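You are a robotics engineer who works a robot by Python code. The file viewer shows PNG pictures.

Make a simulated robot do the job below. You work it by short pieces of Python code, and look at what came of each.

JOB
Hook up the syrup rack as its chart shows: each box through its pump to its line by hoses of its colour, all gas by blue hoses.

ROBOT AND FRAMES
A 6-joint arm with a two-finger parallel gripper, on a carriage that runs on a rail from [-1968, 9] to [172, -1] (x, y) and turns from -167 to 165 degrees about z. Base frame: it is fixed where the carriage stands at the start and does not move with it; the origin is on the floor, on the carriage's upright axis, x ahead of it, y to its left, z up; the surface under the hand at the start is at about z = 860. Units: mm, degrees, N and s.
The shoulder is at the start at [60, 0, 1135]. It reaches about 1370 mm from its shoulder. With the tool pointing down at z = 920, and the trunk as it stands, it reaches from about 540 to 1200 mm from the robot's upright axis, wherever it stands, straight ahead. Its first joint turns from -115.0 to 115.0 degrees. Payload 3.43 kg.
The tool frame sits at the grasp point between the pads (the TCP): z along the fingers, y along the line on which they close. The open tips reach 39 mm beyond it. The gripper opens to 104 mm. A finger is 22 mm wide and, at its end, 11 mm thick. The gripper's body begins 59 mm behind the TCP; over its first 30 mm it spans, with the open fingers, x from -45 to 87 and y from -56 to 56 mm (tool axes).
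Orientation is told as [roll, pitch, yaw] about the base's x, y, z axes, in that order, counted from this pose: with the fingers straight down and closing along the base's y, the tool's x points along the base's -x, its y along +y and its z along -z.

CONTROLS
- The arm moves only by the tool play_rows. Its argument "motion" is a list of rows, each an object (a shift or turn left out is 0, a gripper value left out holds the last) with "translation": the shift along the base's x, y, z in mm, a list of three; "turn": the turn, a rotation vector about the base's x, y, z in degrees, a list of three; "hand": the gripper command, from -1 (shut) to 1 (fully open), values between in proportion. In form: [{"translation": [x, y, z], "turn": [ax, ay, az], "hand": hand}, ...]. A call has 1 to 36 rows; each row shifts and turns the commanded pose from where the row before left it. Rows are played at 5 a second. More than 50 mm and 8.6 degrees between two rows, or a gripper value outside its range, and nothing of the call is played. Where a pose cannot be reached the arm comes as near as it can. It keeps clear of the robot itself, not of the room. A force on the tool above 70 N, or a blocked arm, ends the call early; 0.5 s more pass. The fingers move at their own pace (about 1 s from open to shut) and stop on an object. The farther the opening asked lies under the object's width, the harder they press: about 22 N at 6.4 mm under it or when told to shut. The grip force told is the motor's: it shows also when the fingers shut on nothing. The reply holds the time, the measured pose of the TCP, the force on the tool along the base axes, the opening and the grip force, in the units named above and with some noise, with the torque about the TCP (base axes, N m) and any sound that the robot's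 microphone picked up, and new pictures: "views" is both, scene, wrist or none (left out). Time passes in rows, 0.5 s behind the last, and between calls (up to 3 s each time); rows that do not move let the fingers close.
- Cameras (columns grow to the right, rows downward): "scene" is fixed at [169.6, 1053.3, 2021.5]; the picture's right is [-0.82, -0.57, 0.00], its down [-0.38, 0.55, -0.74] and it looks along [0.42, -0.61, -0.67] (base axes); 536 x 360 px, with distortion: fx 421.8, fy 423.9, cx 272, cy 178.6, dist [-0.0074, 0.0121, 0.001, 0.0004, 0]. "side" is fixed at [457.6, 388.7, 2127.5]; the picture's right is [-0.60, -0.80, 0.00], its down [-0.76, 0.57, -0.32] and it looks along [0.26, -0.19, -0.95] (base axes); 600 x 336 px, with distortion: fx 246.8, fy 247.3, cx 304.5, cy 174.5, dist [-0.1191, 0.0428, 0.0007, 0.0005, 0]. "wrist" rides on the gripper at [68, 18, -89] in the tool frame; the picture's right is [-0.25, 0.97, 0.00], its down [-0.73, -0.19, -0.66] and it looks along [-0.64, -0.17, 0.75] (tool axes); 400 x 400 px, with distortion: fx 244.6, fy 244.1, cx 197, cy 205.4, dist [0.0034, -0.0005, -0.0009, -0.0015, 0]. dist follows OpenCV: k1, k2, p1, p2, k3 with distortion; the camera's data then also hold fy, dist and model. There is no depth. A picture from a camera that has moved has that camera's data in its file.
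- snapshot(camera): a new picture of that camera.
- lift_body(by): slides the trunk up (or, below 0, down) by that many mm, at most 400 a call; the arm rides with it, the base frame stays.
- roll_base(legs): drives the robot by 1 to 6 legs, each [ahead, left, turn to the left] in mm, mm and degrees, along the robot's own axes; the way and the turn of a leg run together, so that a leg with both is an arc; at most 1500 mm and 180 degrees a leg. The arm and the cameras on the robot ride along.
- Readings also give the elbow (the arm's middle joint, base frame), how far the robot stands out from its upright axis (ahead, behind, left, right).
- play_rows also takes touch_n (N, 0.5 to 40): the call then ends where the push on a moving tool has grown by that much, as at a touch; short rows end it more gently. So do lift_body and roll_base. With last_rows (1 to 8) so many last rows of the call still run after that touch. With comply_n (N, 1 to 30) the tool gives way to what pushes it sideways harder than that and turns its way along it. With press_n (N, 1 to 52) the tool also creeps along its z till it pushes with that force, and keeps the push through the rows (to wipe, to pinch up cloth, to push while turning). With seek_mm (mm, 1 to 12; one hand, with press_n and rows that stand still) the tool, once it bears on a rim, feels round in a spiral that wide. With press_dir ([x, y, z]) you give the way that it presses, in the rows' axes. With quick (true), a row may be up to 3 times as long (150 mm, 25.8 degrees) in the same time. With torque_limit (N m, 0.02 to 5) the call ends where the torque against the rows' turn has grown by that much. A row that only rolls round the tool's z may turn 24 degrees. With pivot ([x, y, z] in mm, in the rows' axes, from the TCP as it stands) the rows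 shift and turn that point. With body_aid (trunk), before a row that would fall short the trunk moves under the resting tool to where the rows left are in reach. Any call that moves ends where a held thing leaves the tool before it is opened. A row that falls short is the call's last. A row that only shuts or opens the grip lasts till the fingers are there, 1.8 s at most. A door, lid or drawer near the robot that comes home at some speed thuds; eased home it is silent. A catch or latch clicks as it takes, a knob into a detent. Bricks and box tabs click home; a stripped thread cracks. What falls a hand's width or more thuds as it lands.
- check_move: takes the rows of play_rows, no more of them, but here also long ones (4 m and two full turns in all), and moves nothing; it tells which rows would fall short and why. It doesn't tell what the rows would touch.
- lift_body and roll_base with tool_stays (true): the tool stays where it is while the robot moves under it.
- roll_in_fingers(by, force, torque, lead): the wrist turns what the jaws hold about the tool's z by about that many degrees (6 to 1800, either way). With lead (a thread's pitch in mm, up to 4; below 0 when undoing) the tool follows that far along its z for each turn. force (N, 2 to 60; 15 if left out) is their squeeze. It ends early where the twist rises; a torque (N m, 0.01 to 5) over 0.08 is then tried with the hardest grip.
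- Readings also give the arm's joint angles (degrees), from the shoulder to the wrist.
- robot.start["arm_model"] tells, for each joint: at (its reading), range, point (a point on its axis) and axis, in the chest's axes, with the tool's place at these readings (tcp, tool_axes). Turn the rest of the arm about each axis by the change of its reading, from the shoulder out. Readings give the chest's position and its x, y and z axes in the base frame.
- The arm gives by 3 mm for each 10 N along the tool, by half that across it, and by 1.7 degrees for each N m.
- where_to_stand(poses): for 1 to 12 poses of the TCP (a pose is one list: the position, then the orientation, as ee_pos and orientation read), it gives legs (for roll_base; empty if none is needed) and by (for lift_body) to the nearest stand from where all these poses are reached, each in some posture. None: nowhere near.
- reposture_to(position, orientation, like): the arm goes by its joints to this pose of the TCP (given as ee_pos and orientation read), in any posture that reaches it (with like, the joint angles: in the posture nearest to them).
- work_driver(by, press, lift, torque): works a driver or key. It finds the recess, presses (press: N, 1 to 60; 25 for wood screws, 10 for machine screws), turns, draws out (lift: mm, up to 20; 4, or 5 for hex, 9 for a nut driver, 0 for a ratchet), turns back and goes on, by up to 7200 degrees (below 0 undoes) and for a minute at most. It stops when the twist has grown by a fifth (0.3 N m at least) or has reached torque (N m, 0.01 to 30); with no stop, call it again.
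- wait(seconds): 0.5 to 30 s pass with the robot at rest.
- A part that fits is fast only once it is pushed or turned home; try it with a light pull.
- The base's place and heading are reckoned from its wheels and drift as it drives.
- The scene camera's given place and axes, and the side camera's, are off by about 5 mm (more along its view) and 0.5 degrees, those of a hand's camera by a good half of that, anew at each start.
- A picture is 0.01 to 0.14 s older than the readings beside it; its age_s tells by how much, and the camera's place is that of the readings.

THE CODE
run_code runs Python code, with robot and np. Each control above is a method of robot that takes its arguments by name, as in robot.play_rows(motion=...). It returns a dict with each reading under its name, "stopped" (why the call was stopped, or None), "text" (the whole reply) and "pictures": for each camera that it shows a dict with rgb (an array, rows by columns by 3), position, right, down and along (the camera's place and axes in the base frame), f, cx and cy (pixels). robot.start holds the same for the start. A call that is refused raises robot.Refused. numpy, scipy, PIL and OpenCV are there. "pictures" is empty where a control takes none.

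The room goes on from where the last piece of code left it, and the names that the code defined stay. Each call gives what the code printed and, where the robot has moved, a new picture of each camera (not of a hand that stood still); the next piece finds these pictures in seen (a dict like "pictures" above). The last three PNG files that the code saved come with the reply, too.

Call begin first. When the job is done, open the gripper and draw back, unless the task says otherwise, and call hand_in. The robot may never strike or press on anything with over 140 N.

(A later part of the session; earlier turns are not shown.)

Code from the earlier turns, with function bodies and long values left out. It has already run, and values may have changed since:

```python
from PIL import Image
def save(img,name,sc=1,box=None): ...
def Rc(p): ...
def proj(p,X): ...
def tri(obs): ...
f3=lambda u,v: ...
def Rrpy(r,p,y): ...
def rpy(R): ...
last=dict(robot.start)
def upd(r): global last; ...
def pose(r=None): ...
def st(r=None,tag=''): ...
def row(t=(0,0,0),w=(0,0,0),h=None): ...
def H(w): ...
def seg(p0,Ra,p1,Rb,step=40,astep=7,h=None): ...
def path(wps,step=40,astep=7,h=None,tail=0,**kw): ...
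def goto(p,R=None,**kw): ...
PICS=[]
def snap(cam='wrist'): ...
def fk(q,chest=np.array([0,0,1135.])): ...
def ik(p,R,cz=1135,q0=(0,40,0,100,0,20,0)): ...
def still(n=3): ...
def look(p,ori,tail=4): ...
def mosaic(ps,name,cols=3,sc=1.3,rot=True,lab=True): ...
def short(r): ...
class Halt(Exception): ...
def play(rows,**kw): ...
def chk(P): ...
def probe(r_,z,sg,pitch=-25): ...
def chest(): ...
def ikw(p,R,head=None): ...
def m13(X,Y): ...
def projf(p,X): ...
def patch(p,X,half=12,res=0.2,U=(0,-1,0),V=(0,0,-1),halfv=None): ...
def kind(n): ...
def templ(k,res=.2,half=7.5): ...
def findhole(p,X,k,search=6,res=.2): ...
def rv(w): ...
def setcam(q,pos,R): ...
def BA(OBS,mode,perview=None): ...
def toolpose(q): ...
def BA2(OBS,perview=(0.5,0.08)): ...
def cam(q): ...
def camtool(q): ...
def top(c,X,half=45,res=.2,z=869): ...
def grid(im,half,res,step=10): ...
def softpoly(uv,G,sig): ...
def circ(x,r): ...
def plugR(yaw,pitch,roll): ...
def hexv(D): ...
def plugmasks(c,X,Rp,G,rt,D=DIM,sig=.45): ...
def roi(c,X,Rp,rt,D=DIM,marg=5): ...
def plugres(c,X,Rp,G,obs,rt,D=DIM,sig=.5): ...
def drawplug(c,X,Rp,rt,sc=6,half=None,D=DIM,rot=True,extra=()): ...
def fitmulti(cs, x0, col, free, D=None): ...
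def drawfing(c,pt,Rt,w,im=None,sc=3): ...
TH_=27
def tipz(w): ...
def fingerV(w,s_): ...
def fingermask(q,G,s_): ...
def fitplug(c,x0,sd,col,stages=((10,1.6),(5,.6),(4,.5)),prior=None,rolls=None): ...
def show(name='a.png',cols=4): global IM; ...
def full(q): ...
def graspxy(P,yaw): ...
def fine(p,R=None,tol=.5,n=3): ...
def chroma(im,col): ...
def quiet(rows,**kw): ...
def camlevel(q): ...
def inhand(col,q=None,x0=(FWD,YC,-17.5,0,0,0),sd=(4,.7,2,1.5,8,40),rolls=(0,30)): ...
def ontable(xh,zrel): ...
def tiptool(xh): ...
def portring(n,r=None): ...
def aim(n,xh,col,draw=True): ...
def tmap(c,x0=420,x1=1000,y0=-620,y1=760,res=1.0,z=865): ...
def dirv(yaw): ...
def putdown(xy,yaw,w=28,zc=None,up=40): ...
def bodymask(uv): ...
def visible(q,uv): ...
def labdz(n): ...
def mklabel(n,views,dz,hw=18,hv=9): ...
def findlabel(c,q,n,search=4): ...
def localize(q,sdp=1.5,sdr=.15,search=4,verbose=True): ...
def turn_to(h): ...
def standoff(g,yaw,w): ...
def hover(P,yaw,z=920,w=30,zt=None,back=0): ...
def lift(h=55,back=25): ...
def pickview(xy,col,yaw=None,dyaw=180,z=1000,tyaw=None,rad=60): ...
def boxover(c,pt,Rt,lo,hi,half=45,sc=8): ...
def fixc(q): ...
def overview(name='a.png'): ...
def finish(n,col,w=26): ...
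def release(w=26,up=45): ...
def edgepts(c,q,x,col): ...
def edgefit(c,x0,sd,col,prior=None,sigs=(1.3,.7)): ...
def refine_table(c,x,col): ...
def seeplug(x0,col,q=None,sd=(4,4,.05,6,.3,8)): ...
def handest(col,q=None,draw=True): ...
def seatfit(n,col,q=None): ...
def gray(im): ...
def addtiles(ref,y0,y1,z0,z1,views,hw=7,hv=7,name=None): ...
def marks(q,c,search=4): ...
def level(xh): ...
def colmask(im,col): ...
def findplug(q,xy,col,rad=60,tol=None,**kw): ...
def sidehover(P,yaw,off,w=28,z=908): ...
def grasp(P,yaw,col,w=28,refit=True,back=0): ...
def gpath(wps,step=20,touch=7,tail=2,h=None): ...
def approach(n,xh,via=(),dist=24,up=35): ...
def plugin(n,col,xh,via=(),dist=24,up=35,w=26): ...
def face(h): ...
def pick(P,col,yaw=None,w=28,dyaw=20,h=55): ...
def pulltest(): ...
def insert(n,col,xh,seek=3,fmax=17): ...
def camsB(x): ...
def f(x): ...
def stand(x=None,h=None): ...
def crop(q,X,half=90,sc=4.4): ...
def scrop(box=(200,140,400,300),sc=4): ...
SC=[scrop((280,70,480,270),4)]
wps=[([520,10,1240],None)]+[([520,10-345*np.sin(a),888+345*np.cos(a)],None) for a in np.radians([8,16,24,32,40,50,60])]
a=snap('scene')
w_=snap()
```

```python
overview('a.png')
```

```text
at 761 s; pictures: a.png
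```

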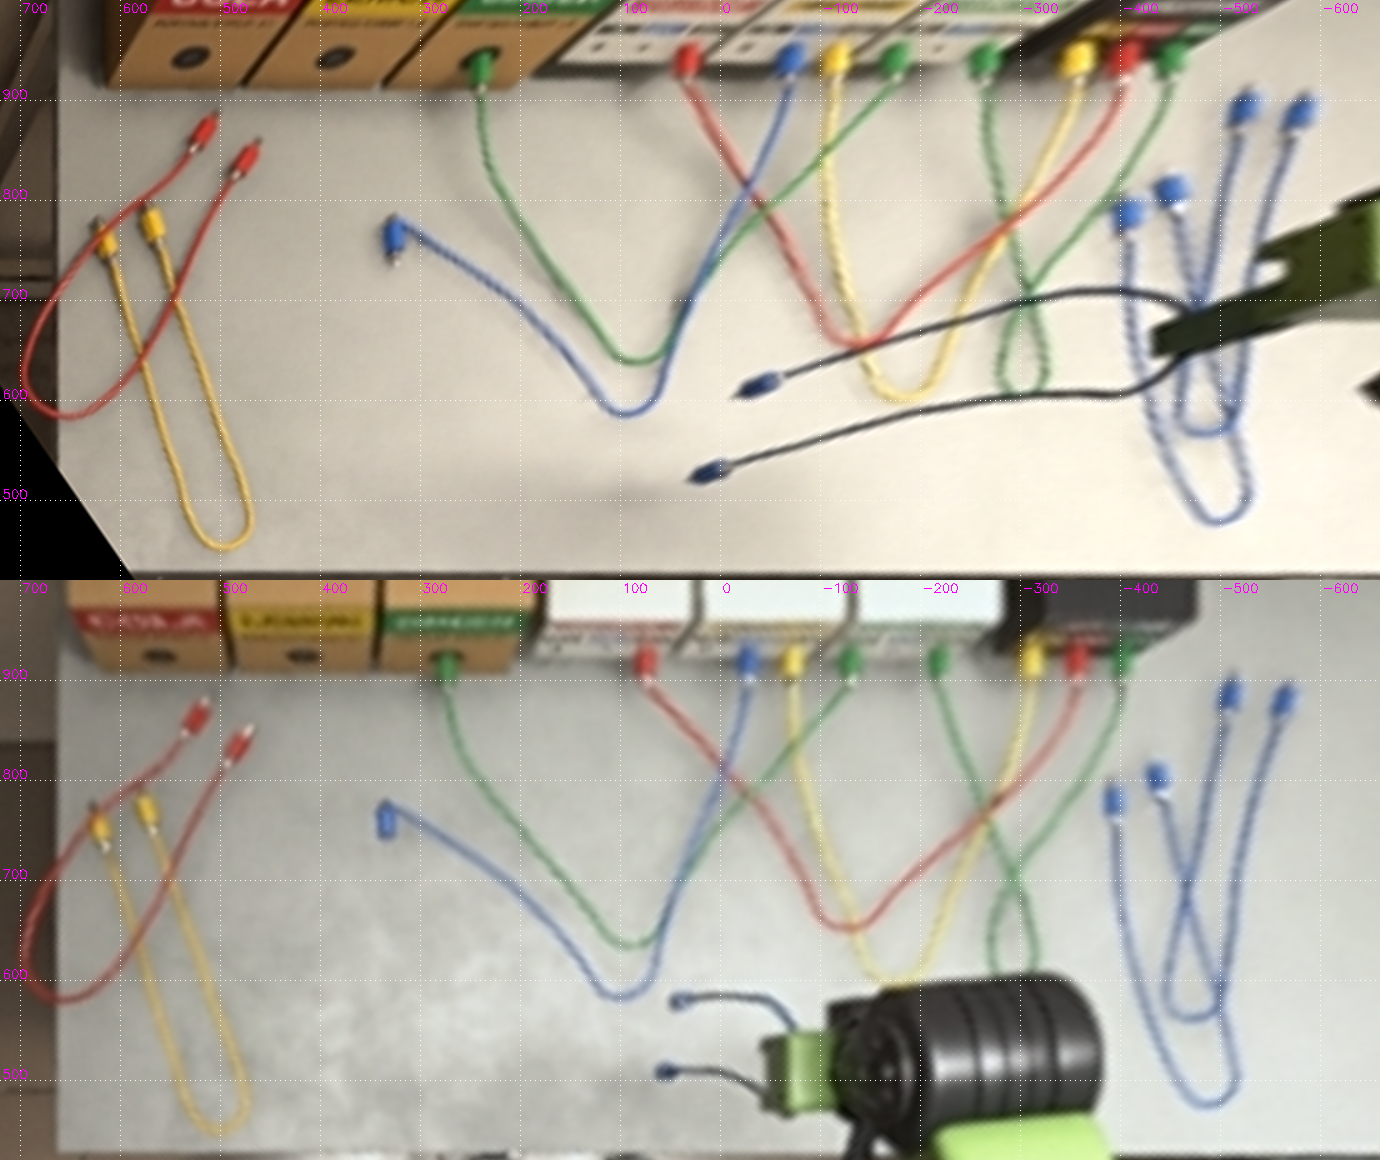

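```python
R0=Rrpy(0,0,0);y0=60;xh0=474
wps=[([xh0,y0,1276],R0),([xh0,y0,1228],R0)]
for dy,z in((60,1197),(120,1167),(180,1130),(250,1075),(310,1000),(350,935),(375,900)):
    wps.append(([xh0+8*dy/375,y0-dy,z],R0))
for w in wps: print(w[0],ikw(np.array(w[0],float),w[1]))
gpath(wps[:2],tail=4)
IM=[scrop()]
gpath(wps[2:5],step=10,touch=6);IM.append(scrop());IM.append(full(snap()))
st();show('b.png',3)
```

```text
[474, 60, 1276] (array([-13.7,  16.7,   0. ,  88.6,  -0. ,  74.8,   5.5]), np.float64(0.0))
[474, 60, 1228] (array([-13.7,  17.5,   0. ,  93.3,   0. ,  69.2,   5.5]), np.float64(0.0))
[475.28, 0, 1197] (array([-8.8, 18.1,  0. , 96.4, -0. , 65.5,  0.6]), np.float64(0.0))
[476.56, -60, 1167] (array([-3.8, 19.2,  0. , 98.6, -0. , 62.2, -4.3]), np.float64(0.0))
[477.84, -120, 1130] (array([  1. ,  21.1,   0. , 100.5,   0. ,  58.4,  -9.2]), np.float64(0.0))
[479.3333333333333, -190, 1075] (array([  6.5,  24.4,   0. , 102.3,   0. ,  53.2, -14.6]), np.float64(0.0))
[480.61333333333334, -250, 1000] (array([ 10.9,  29.2,   0. , 104.4,  -0. ,  46.4, -19.1]), np.float64(0.0))
[481.46666666666664, -290, 935] (array([ 13.8,  33.7,   0. , 105.5,  -0. ,  40.8, -21.9]), np.float64(0.0))
[482.0, -315, 900] (array([ 15.5,  36.3,   0. , 105.4,   0. ,  38.2, -23.6]), np.float64(0.0))
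 t 773.5 pos [479.0, -119.4, 1130.4] ori [0.1, -0.2, 0.2] F [-0.8, -0.6, 0.2] M [-0.02, 0.01, 0.02] w 5.0 21.7   []
at 774 s; pictures: scene, wrist, side, b.png
```

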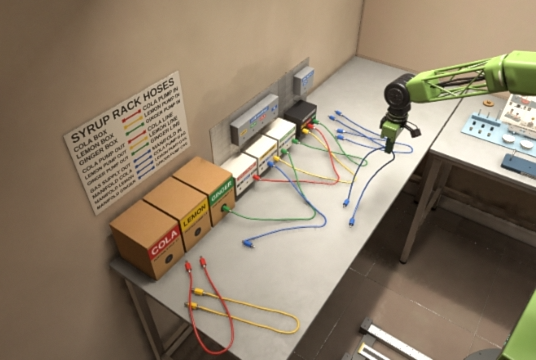

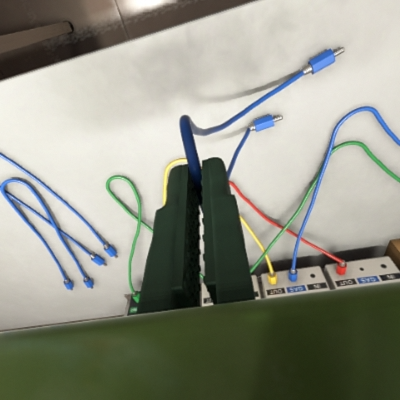

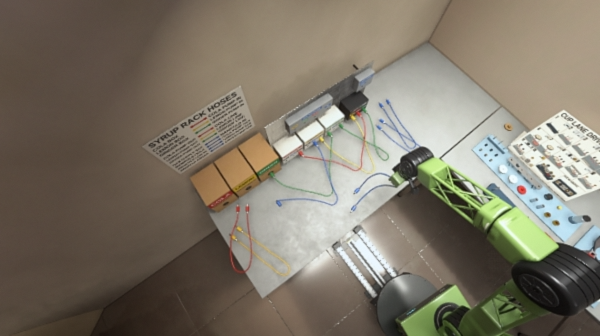

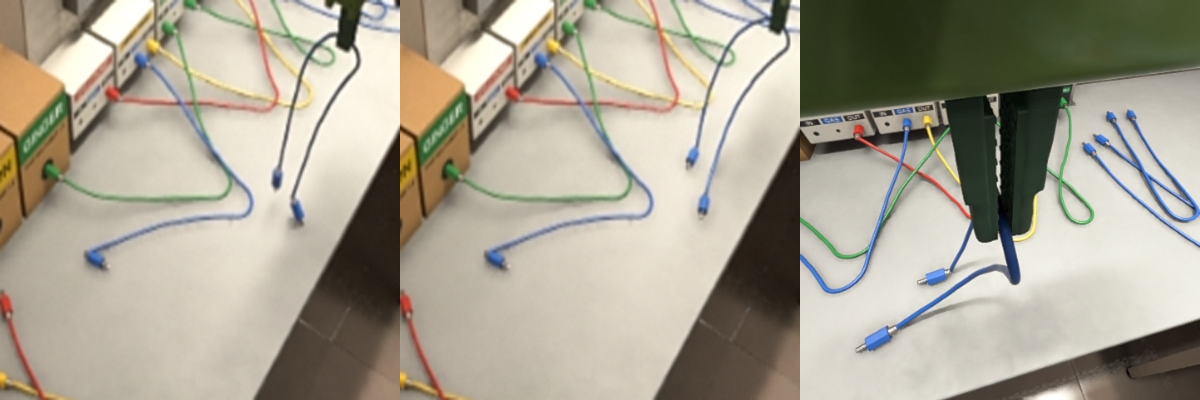

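```python
gpath(wps[5:],step=14,touch=6);st()
IM=[full(snap()),scrop((280,100,460,260))]
r=quiet([row((0,0,-2))]*7+[row()],touch_n=3);st()
show('b.png')
```

```text
t 786.3 pos [480.6, -317.6, 900.1] ori [-0.1, 0.3, -0.4] F [0.3, 0.7, 0.0] M [-0.02, -0.01, 0.0] w 5.0 22.3   []
 t 788.1 pos [481.0, -315.1, 885.1] ori [-0.1, 0.4, -0.4] F [0.4, 0.0, 0.4] M [0.06, 0.0, 0.02] w 5.0 21.9   []
at 788 s; pictures: scene, wrist, side, b.png
```

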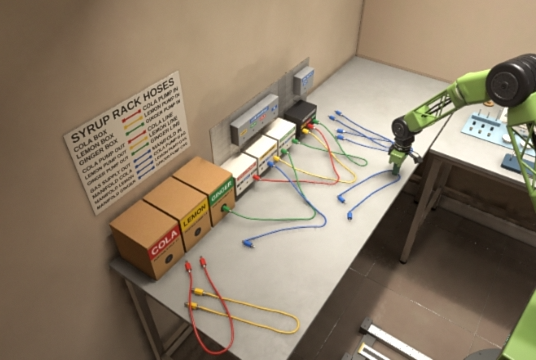

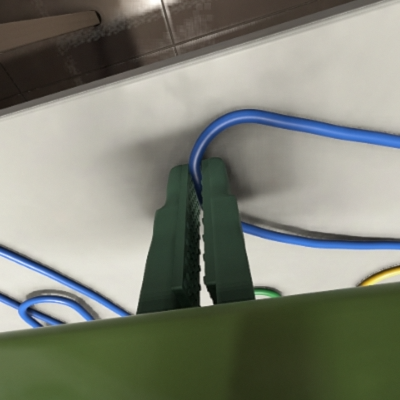

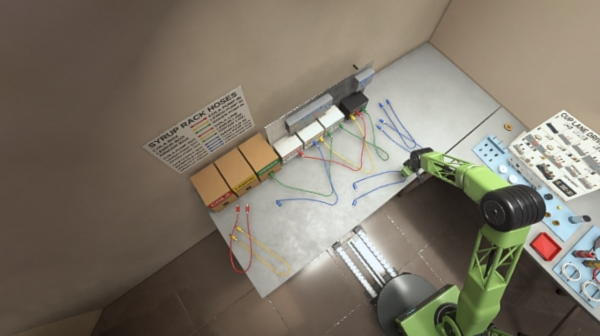

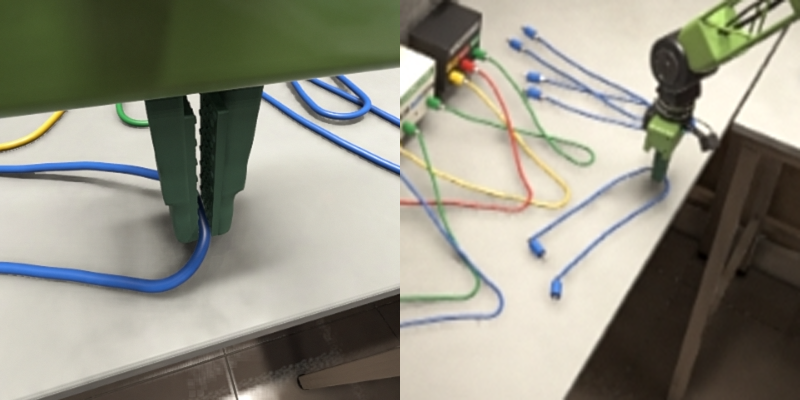

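```python
gpath([([505,-350,887],R0)],step=8,touch=4)
quiet([row((0,0,2),h=H(22)),row(),row(),row((0,0,10)),row((0,0,20)),row((0,0,40)),row((0,0,40)),row(),row()]);st()
goto([560,-200,1120],R0,tail=2)
IM=[full(snap())]
show('b.png');overview()
```

```text
t 792.6 pos [504.8, -350.3, 1000.6] ori [0.0, -0.3, 0.2] F [-0.1, -0.7, 0.0] M [-0.01, 0.02, 0.0] w 21.9 0.0   []
at 794 s; pictures: scene, wrist, side, b.png, a.png
```

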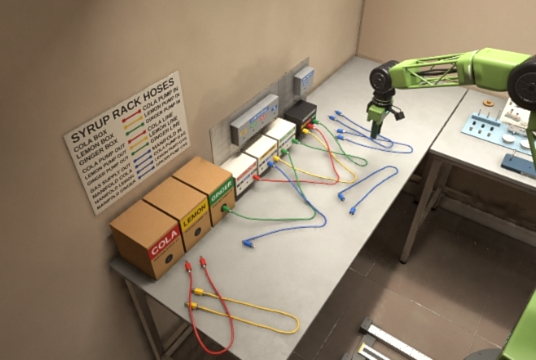

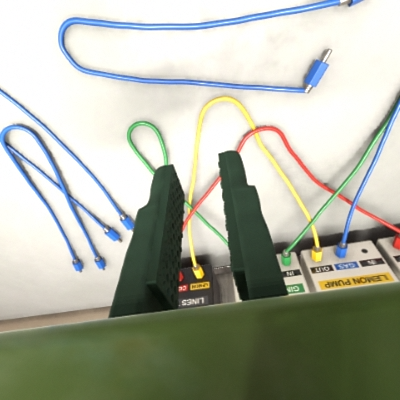

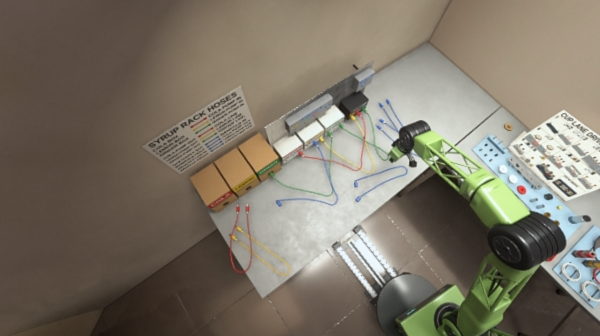

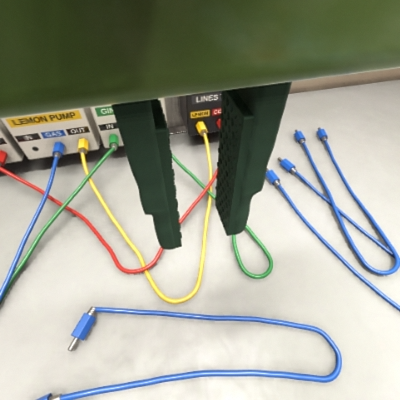

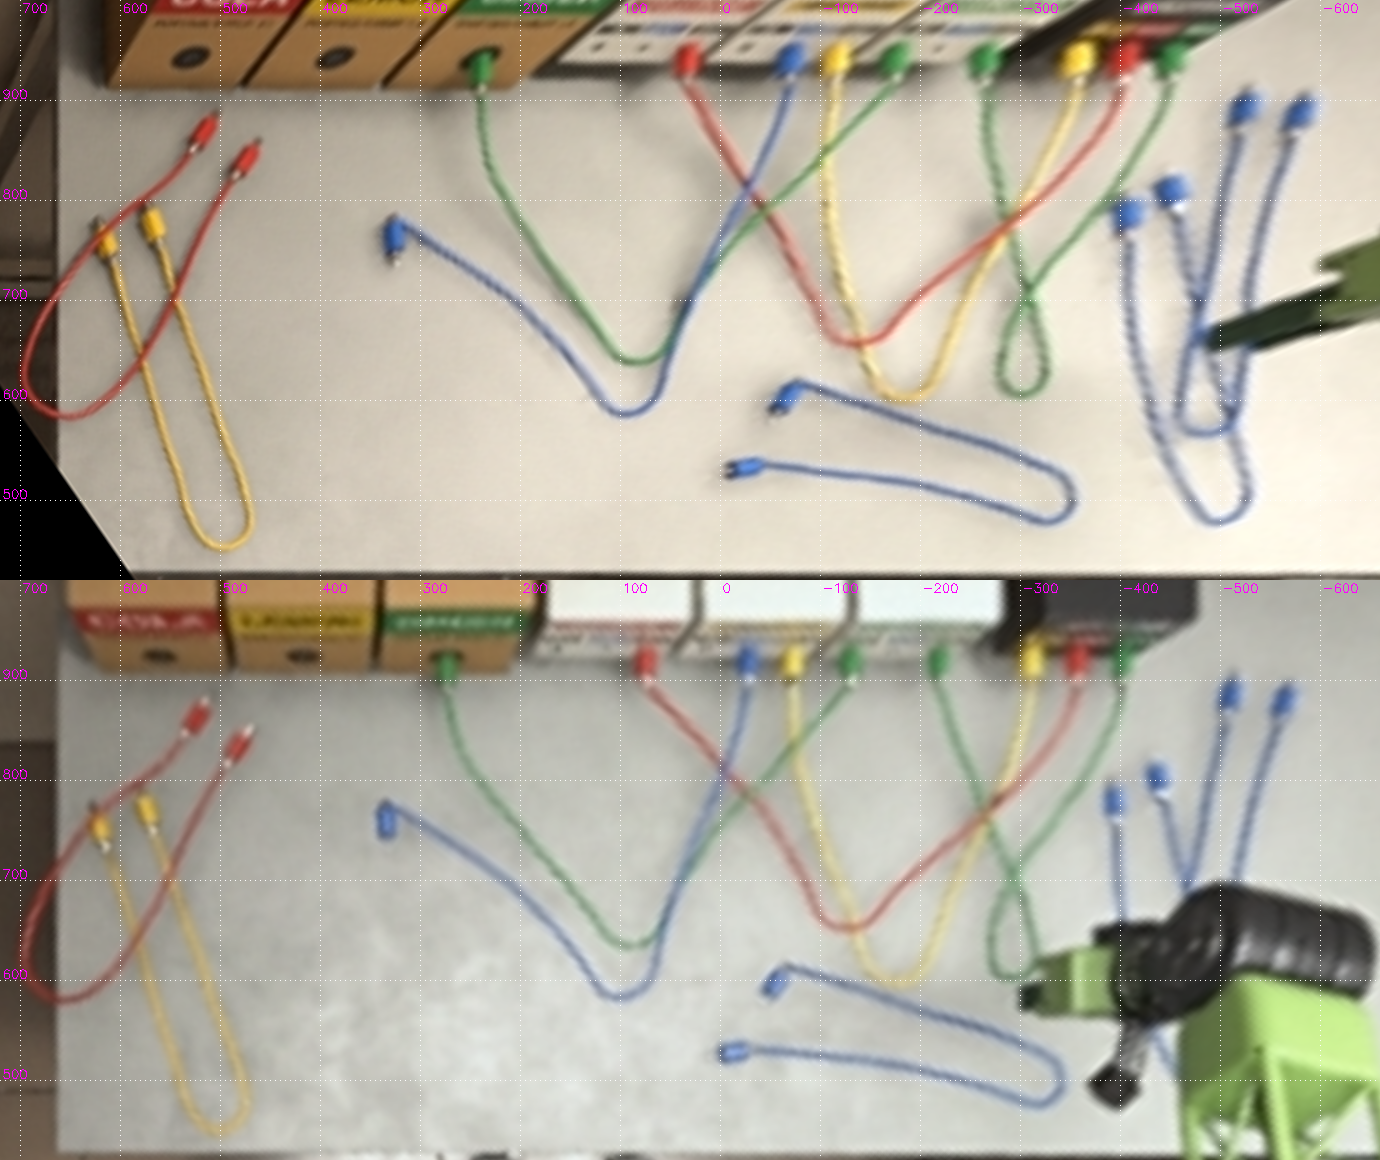

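```python
for hd in (8,12,16,20):
    print(hd,ikw(np.array([762,333,885.]),Rrpy(0,0,0),hd)[0],ikw(np.array([500,330,885.]),Rrpy(0,0,-120),hd)[0],ikw(np.array([500,330,885.]),Rrpy(0,-27,60),hd)[0])
for hd in (-8,0,8):
    print(hd,ikw(np.array([530,-15,885.]),Rrpy(0,-27,95),hd),ikw(np.array([600,-58,885.]),Rrpy(0,-27,145),hd))
```

```text
8 [-10.2  56.6   0.   59.5  -0.   63.9  18.2] [-15.9  38.5   0.  102.9  -0.   38.6 143.9] [-11.3  35.9   0.  114.   63.3  19.3 -99.4]
12 [-6.  56.5  0.  59.7 -0.  63.8 18. ] [-11.6  38.4   0.  103.   -0.   38.5 143.6] [ -7.   35.8   0.  114.1  63.4  19.5 -99.7]
16 [-1.7 56.5  0.  59.7 -0.  63.8 17.7] [ -7.3  38.4   0.  103.1   0.   38.5 143.3] [  -2.7   35.8    0.   114.2   63.4   19.6 -100. ]
20 [ 2.5 56.5  0.  59.7  0.  63.8 17.5] [ -3.   38.4   0.  103.2  -0.   38.4 143. ] [   1.7   35.8    0.   114.2   63.3   19.8 -100.3]
-8 (array([  -0.1,   38.7,    0. ,  106.7,   36.9,   47.5, -131.3]), np.float64(0.0)) (array([  -1.2,   47.2,    0. ,   85.5,   13.1,   71.9, -158.5]), np.float64(0.0))
0 (array([   8.5,   38.7,    0. ,  106.6,   36.6,   47.7, -131.7]), np.float64(0.0)) (array([   7.3,   47.2,    0. ,   85.4,   12.8,   72.1, -158.9]), np.float64(0.0))
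8 (array([  17.1,   38.8,    0. ,  106.4,   36.3,   48.1, -131.9]), np.float64(0.0)) (array([  15.8,   47.3,    0. ,   85.1,   12.6,   72.3, -159.3]), np.float64(0.0))
at 794 s; pictures: none, as the robot has not moved
```

```python
goto([560,-20,1120],R0,tail=0)
stand(None,18)
try:
    P,e=pickview((762,333),'b',yaw=180,dyaw=30,tyaw=0);print(P,e);IM.append(full(PICS[-1]))
    PB1=P
finally: show('b.png')
```

```text
stand [-276.0, 1.5, 18.6] [480.0, 360.4, 1119.2]  {}
plug [760.5 326.  868.  183.2   0.9   7.4] err 0.179
  refined [759.7 326.4 868.  185.9   0.3  -1.6] 2.43
[759.7 326.4 185.9] 0.17917393844617008
at 800 s; pictures: scene, wrist, side, b.png
```

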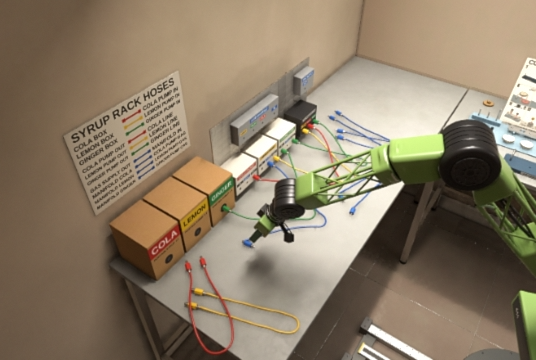

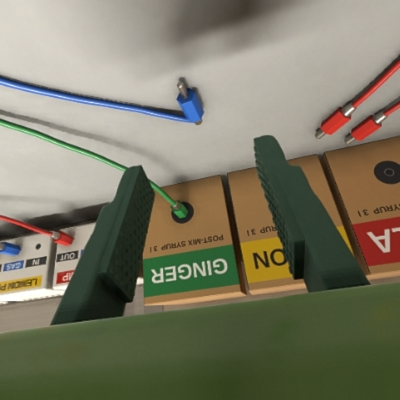

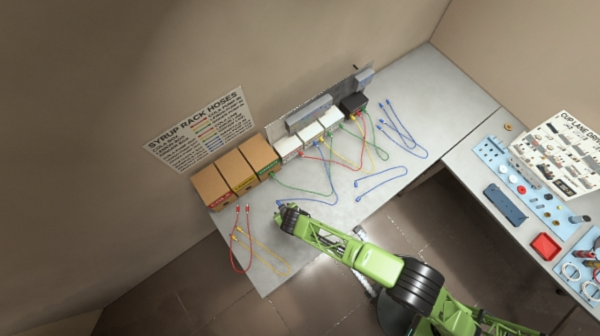

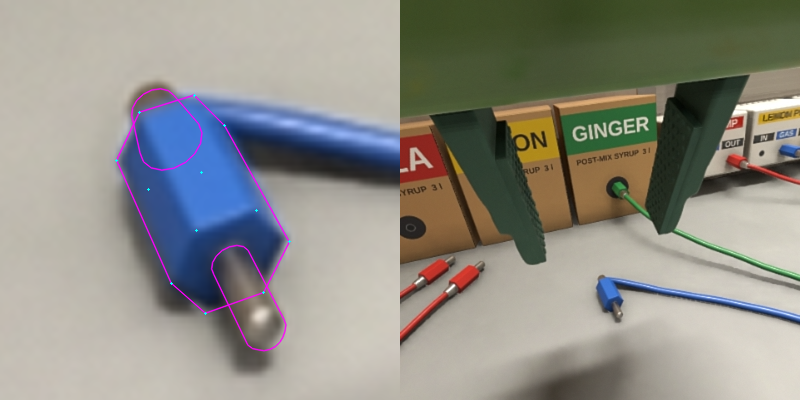

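```python
def vgrasp(P,col,ty,w=26,sh=0):
    Rv=Rrpy(0,0,ty);g=P[:2]+sh*dirv(P[2]);zt=860.5+tipz(w)
    path([([g[0],g[1],960],Rv),([g[0],g[1],zt+26],Rv,15)],h=H(w),tail=3)
    P2,e=seeplug(P,col);g=P2[:2]+sh*dirv(P2[2])
    if np.linalg.norm(P2[:2]-P[:2])>6: raise Halt('moved')
    gpath([([g[0],g[1],zt+5],Rv,5)],touch=3)
    r=quiet([row((0,0,-1.2))]*7,touch_n=2.5);z0=r['ee_pos'][2];print('down',z0,zt,r['stopped'])
    if z0>zt+2.5: raise Halt('stands on something')
    r=quiet([row((0,0,-(tipz(w)-tipz(18))+.5),h=H(19)),row(h=H(8)),row(),row()]);st(tag='grip')
    if not 14<r['grip_width']<19.8: raise Halt('odd grip width')
try:
    vgrasp(PB1,'b',6,w=26,sh=4)
    quiet([row((0,0,5)),row((0,0,20)),row((0,0,30)),row(),row()]);IM.append(full(snap()))
    gpath([([700,340,970],Rrpy(0,0,-50)),([600,350,960],Rrpy(0,0,-100)),([500,335,930],Rrpy(0,0,-120))],step=15,touch=5);st()
    IM.append(full(snap()))
finally: show('b.png')
```

```text
plug [761.1 326.8 868.  187.9   0.9   1.9] err 0.217 edge 1.31
 t 803.7 pos [756.1, 326.5, 891.5] ori [0.1, 0.2, 6.2] F [-0.4, 0.1, 1.2] M [0.0, -0.04, 0.02] w 26.2 0.0 STOP: stopped in row 7: the force on the tool changed by as much as was asked; the commanded pose now lies on the row's line, as far along as the tool got []
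Traceback (most recent call last):
  File "code79", line 12, in <module>
    vgrasp(PB1,'b',6,w=26,sh=4)
    ~~~~~~^^^^^^^^^^^^^^^^^^^^^
  File "code79", line 6, in vgrasp
    gpath([([g[0],g[1],zt+5],Rv,5)],touch=3)
    ~~~~~^^^^^^^^^^^^^^^^^^^^^^^^^^^^^^^^^^^
  File "code47", line 10, in gpath
    if r['stopped']: st();raise Halt('stopped in guarded path')
                          ^^^^^^^^^^^^^^^^^^^^^^^^^^^^^^^^^^^^^
Halt: stopped in guarded path
at 804 s; pictures: scene, wrist, side, b.png
```

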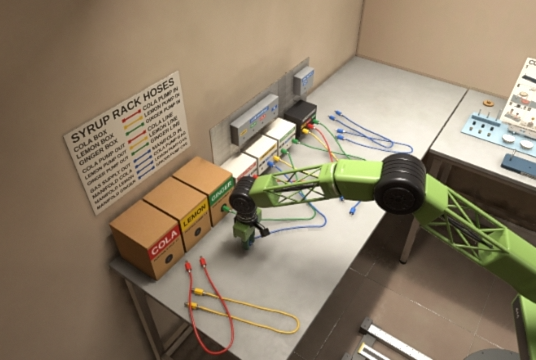

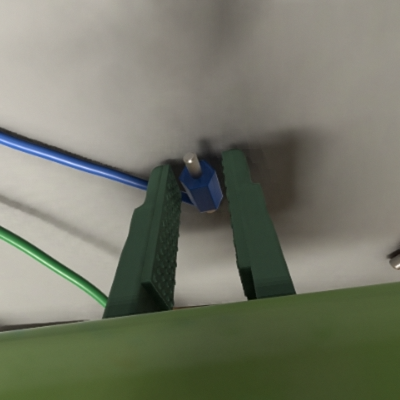

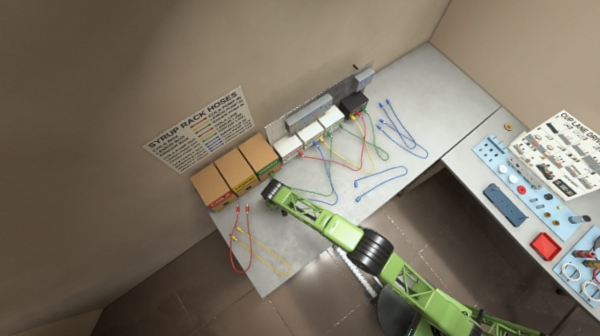

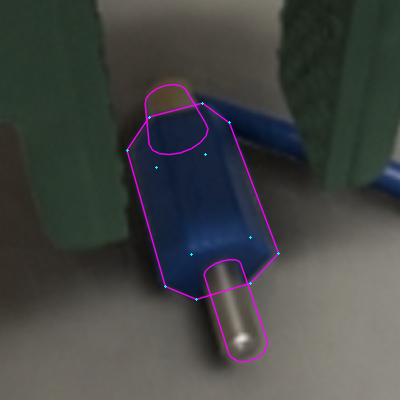

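```python
try:
    quiet([row((0,0,3)),row((-8,-1,0)),row(),row()]);zt=860.5+tipz(26)
    r=quiet([row((0,0,-1.5))]*9,touch_n=2.5);z0=r['ee_pos'][2];print('down',z0,zt,r['stopped']);IM.append(full(snap()))
    if z0>zt+2.5: raise Halt('stands on something')
    r=quiet([row((0,0,-(tipz(26)-tipz(18))+.5),h=H(19)),row(h=H(8)),row(),row()]);st(tag='grip')
    if not 14<r['grip_width']<19.8: raise Halt('odd grip width')
    quiet([row((0,0,5)),row((0,0,20)),row((0,0,30)),row(),row()]);IM.append(full(snap()))
    gpath([([700,340,970],Rrpy(0,0,-50)),([600,350,960],Rrpy(0,0,-100)),([500,335,930],Rrpy(0,0,-120))],step=15,touch=5);st()
    IM.append(full(snap()))
finally: show('b.png')
```

```text
down 892.0 884.9090909090909 stopped in row 5: the force on the tool changed by as much as was asked; the commanded pose now lies on the row's line, as far along as the tool got
Traceback (most recent call last):
  File "code80", line 4, in <module>
    if z0>zt+2.5: raise Halt('stands on something')
                  ^^^^^^^^^^^^^^^^^^^^^^^^^^^^^^^^^
Halt: stands on something
at 806 s; pictures: scene, wrist, side, b.png
```

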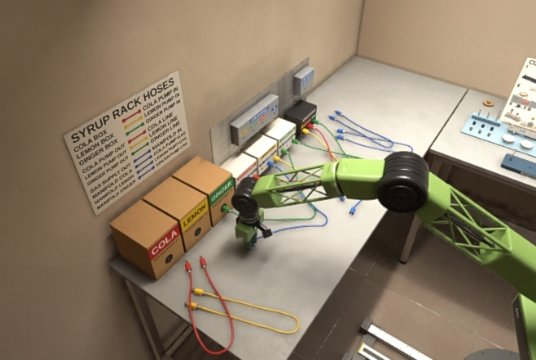

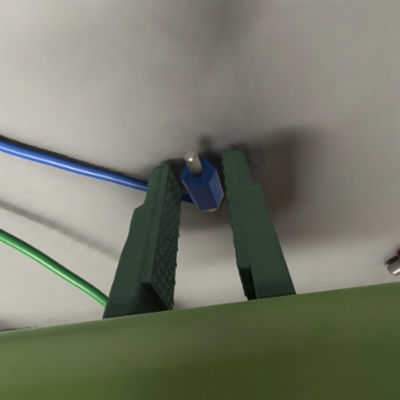

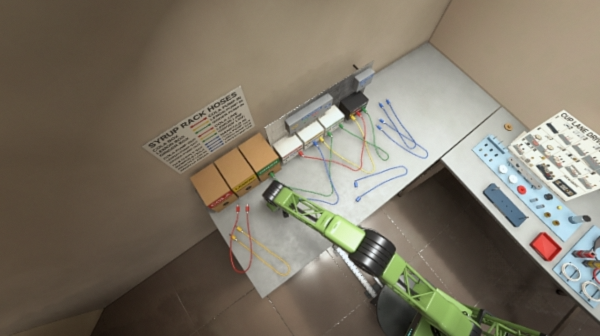

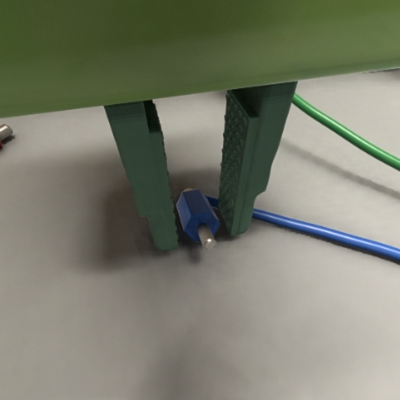

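```python
try:
    st();quiet([row((0,0,6)),row((0,0,12)),row(),row(),row()])
    P2,e=seeplug(np.array([753,326,187.]),'b');IM.append(full(PICS[-1]))
    c=cam(PICS[-1]);IM.append(tmap(c,700,820,260,380,.3,864))
finally: show('b.png')
```

```text
t 806.0 pos [749.0, 325.6, 892.0] ori [0.1, 0.2, 6.2] F [-0.4, 0.5, 1.4] M [-0.05, -0.02, 0.0] w 26.2 0.0 STOP: stopped in row 5: the force on the tool changed by as much as was asked; the commanded pose now lies on the row's line, as far along as the tool got []
plug [754.  326.2 868.  184.1   0.8   0.9] err 0.221 edge 1.41
at 807 s; pictures: scene, wrist, side, b.png
```

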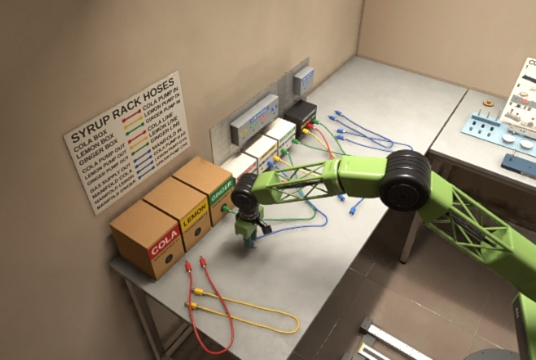

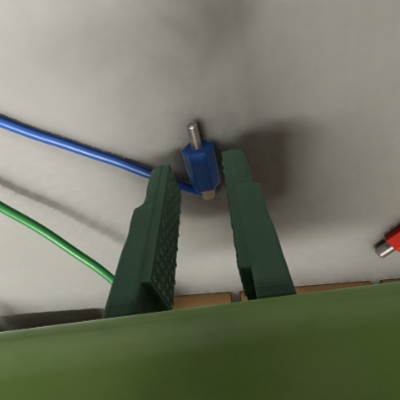

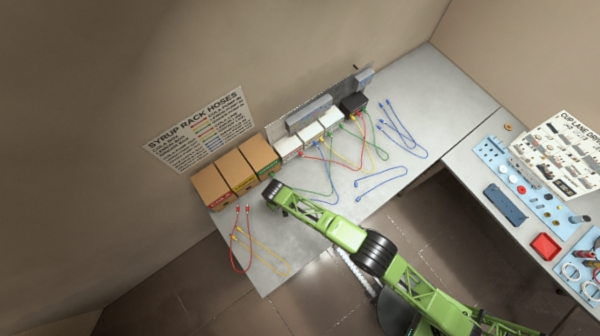

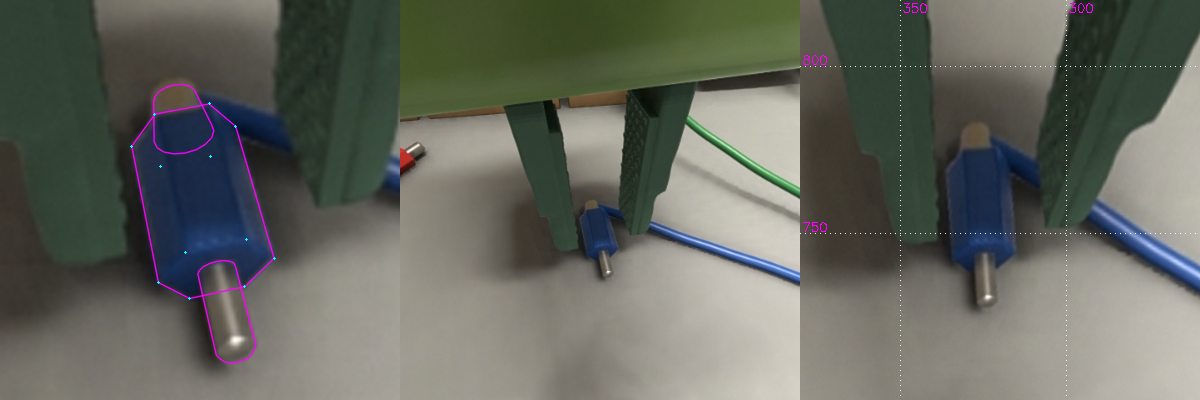

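```python
try:
    gpath([([742,325.3,906],Rrpy(0,0,4)),([742,325.3,894],None,4)],touch=3);zt=860.5+tipz(26)
    r=quiet([row((0,0,-1.5))]*8,touch_n=2.5);z0=r['ee_pos'][2];print('down',z0,zt,r['stopped']);IM.append(full(snap()))
    if z0>zt+2.5: raise Halt('stands on something')
    r=quiet([row((0,0,-(tipz(26)-tipz(18))+.5),h=H(19)),row(h=H(8)),row(),row()]);st(tag='grip')
    if not 14<r['grip_width']<19.8: raise Halt('odd grip width')
    quiet([row((0,0,5)),row((0,0,20)),row((0,0,30)),row(),row()]);IM.append(full(snap()))
    gpath([([700,340,970],Rrpy(0,0,-50)),([600,350,960],Rrpy(0,0,-100)),([505,340,930],Rrpy(0,0,-120))],step=15,touch=5);st()
    IM.append(full(snap()))
finally: show('b.png')
```

```text
down 884.4 884.9090909090909 stopped in row 8: the force on the tool changed by as much as was asked; the commanded pose now lies on the row's line, as far along as the tool got
grip t 811.9 pos [742.2, 325.7, 884.8] ori [-0.1, -0.1, 4.0] F [0.3, 1.1, 2.4] M [0.01, 0.02, -0.01] w 18.4 19.0   []
 t 823.9 pos [506.6, 338.8, 931.0] ori [0.3, -0.1, -119.9] F [-0.3, 0.2, -0.1] M [0.02, 0.03, 0.02] w 18.4 18.8   []
at 824 s; pictures: scene, wrist, side, b.png
```

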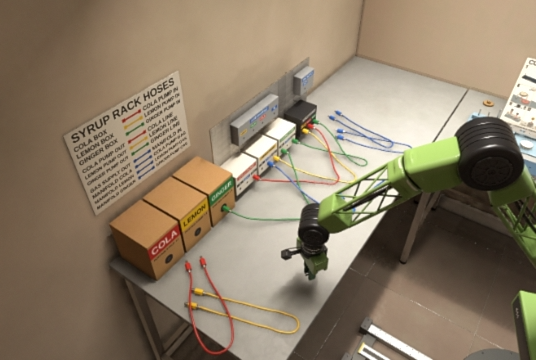

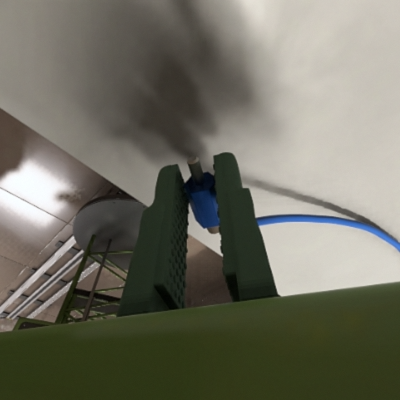

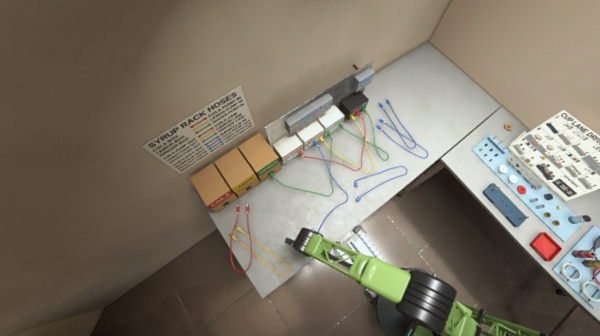

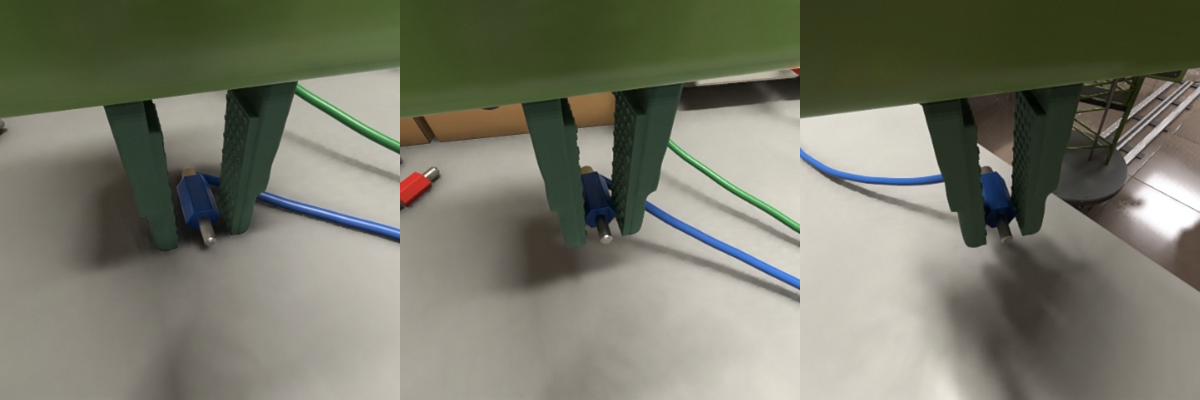

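```python
try:
    gpath([([505,345,893],Rrpy(0,0,-100))],step=10,touch=4)
    r=quiet([row((0,0,-1.5))]*8,touch_n=2.5);print(r['ee_pos'],r['stopped'])
    quiet([row((0,0,3),h=H(28)),row(),row(),row((0,0,10)),row((0,0,20)),row((0,0,30)),row(),row()]);IM.append(full(snap()))
    path([([520,345,1020],None),([600,450,1060],Rrpy(0,-10,0)),([690,560,1030],Rrpy(0,-15,0))],h=H(70),tail=3)
    q=snap();IM.append(full(q));
    Image.fromarray(tmap(cam(q),560,920,420,720,.4,865)).save('c.png')
finally: show('b.png')
```

```text
[505.4, 346.4, 883.7] stopped in row 8: the force on the tool changed by as much as was asked; the commanded pose now lies on the row's line, as far along as the tool got
at 835 s; pictures: scene, wrist, side, c.png, b.png
```

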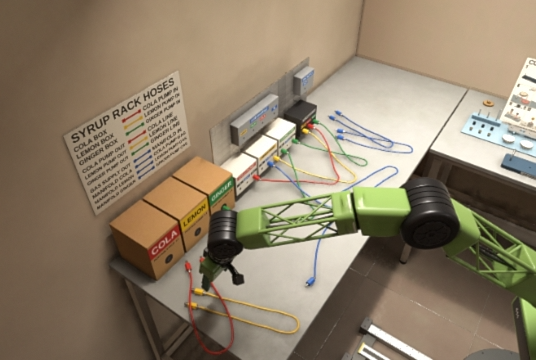

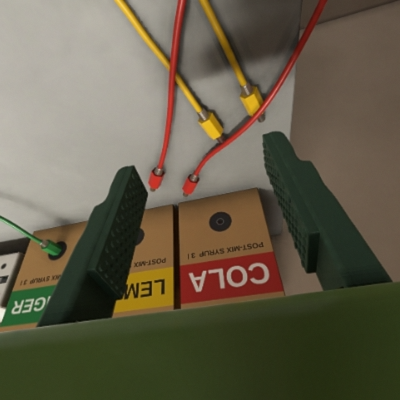

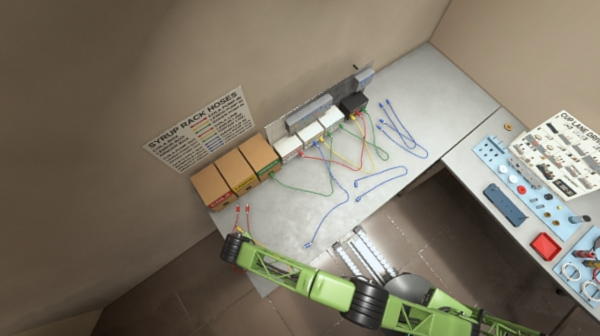

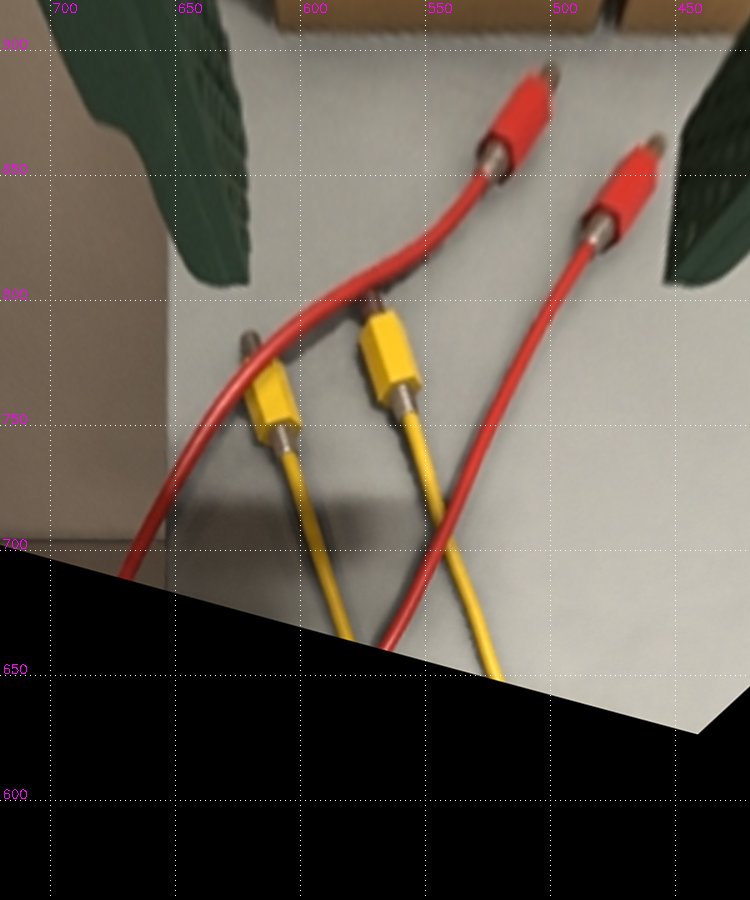

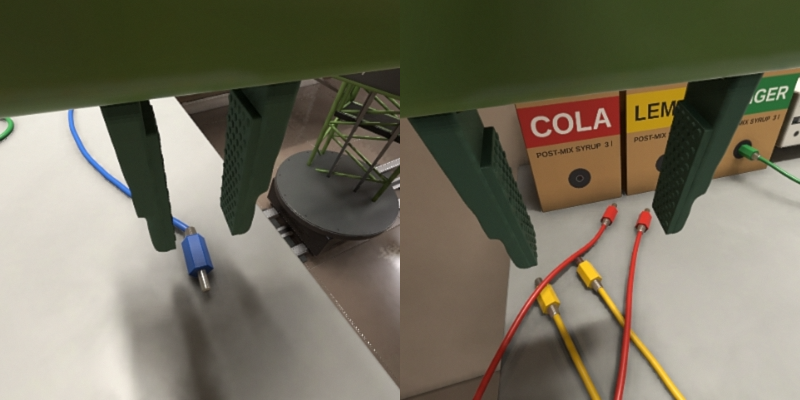

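```python
try:
    goto([600,480,1060],Rrpy(0,-TH_,0),tail=0)
    stand(-130,22)
    for p_,y_ in(([862,518,885],-33),([885,546,925],0),([828,478,885],-33),([885,163,935],0)): print(ikw(np.array(p_,float),Rrpy(0,-TH_,y_)))
    P,e=pickview((872,512),'r',yaw=-33,dyaw=25,rad=28);print(P,e);PR=P
    P2,e=findplug(PICS[-1],np.array([841,472.]),'r',yaw=-33,dyaw=25,rad=28);PR2=P2
    IM.append(full(PICS[-1]))
finally: show('b.png')
```

```text
stand [-134.2, 0.1, 21.9] [717.9, 531.1, 1059.5]  {}
(array([-10.7,  55.9,   0. ,  64.4, -31.5,  52.3,  83.5]), np.float64(0.0))
(array([ -9.3,  53.7,   0. ,  64.4, -21.3,  40.4,  44.8]), np.float64(0.0))
(array([ -9.8,  51.7,   0. ,  74.7, -34.3,  46.8,  87. ]), np.float64(0.0))
(array([ 12.6,  42.6,   0. ,  88.9, -11.1,  22.1,  18.6]), np.float64(0.0))
plug [864.5 515.  868.  -33.8  -2.1  -1.2] err 0.08
  refined [864.1 515.2 868.  -34.4  -0.1   2.2] 2.38
[864.1 515.2 -34.4] 0.08038910078113382
plug [836.5 473.5 868.  -33.3  -1.8  -2.2] err 0.084
  refined [836.4 473.8 868.  -33.5   0.1   3.2] 2.59
at 843 s; pictures: scene, wrist, side, b.png
```

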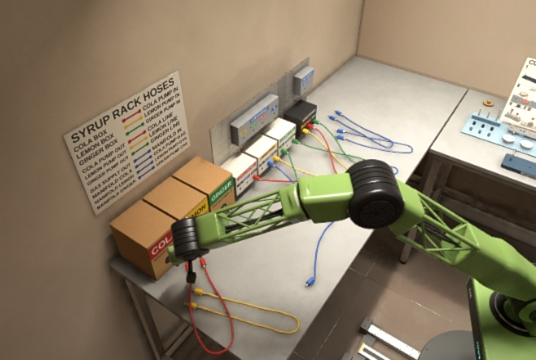

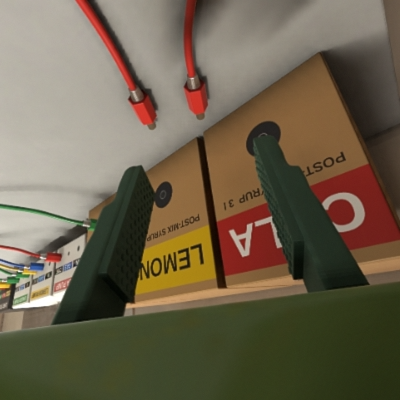

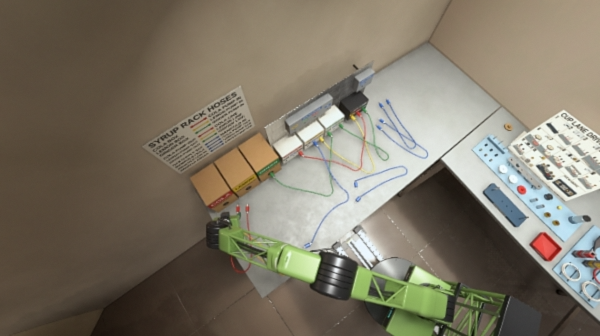

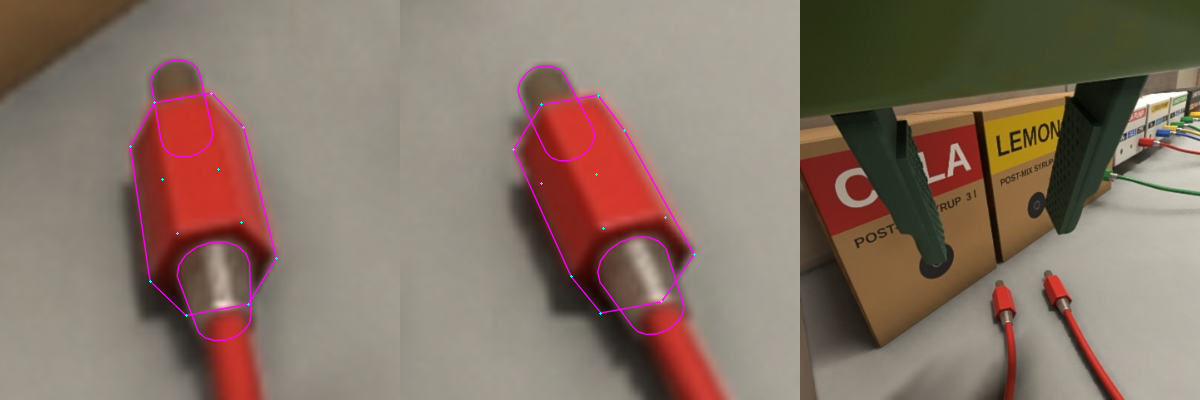

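```python
try:
    xh=pick(PR,'r',h=50)
    approach('Bcol',xh,via=[([835,535,950],Rrpy(0,-TH_,0))],up=12)
    xh=handest('r');level(xh);e,k=aim('Bcol',xh,'r');print(e,k);IM.append(full(PICS[-1]))
finally: show('b.png')
```

```text
plug [864.8 515.6 868.  -34.   -1.3   0.4] err 0.106
  refined [864.4 516.  868.  -34.3  -0.6   0.5] 2.05
plug [863.2 516.9 867.9 -33.7   0.2   0.9] err 0.109 edge 2.11
corr [-3.9  1.9]
down 889.1 touch
grip t 850.2 pos [856.0, 521.4, 886.4] ori [0.0, -27.2, -34.2] F [0.0, 0.0, 2.1] M [-0.02, -0.01, 0.02] w 18.4 20.3   []
hand est [ 10.7   0.6 -18.7   0.   -0.2   0.1] score 1.96 w 18.4
pre t 855.5 pos [850.6, 546.5, 929.5] ori [0.0, -26.2, -0.3] F [-0.7, 0.0, 0.2] M [0.01, 0.02, 0.02] w 18.4 19.3   []
hand est [ 10.4   0.7 -18.4   0.   -0.4  -0.3] score 1.84 w 18.4
loc Blem . . . . d [-1.24, -1.42, 0.73, 0.1, -0.09, 0.0] res 1.1
tip-port [-25.2  -0.4   1.5] axis yaw/pitch [-0.3 -0.3]
[-25.2  -0.4   1.5] 5
at 856 s; pictures: scene, wrist, side, b.png
```

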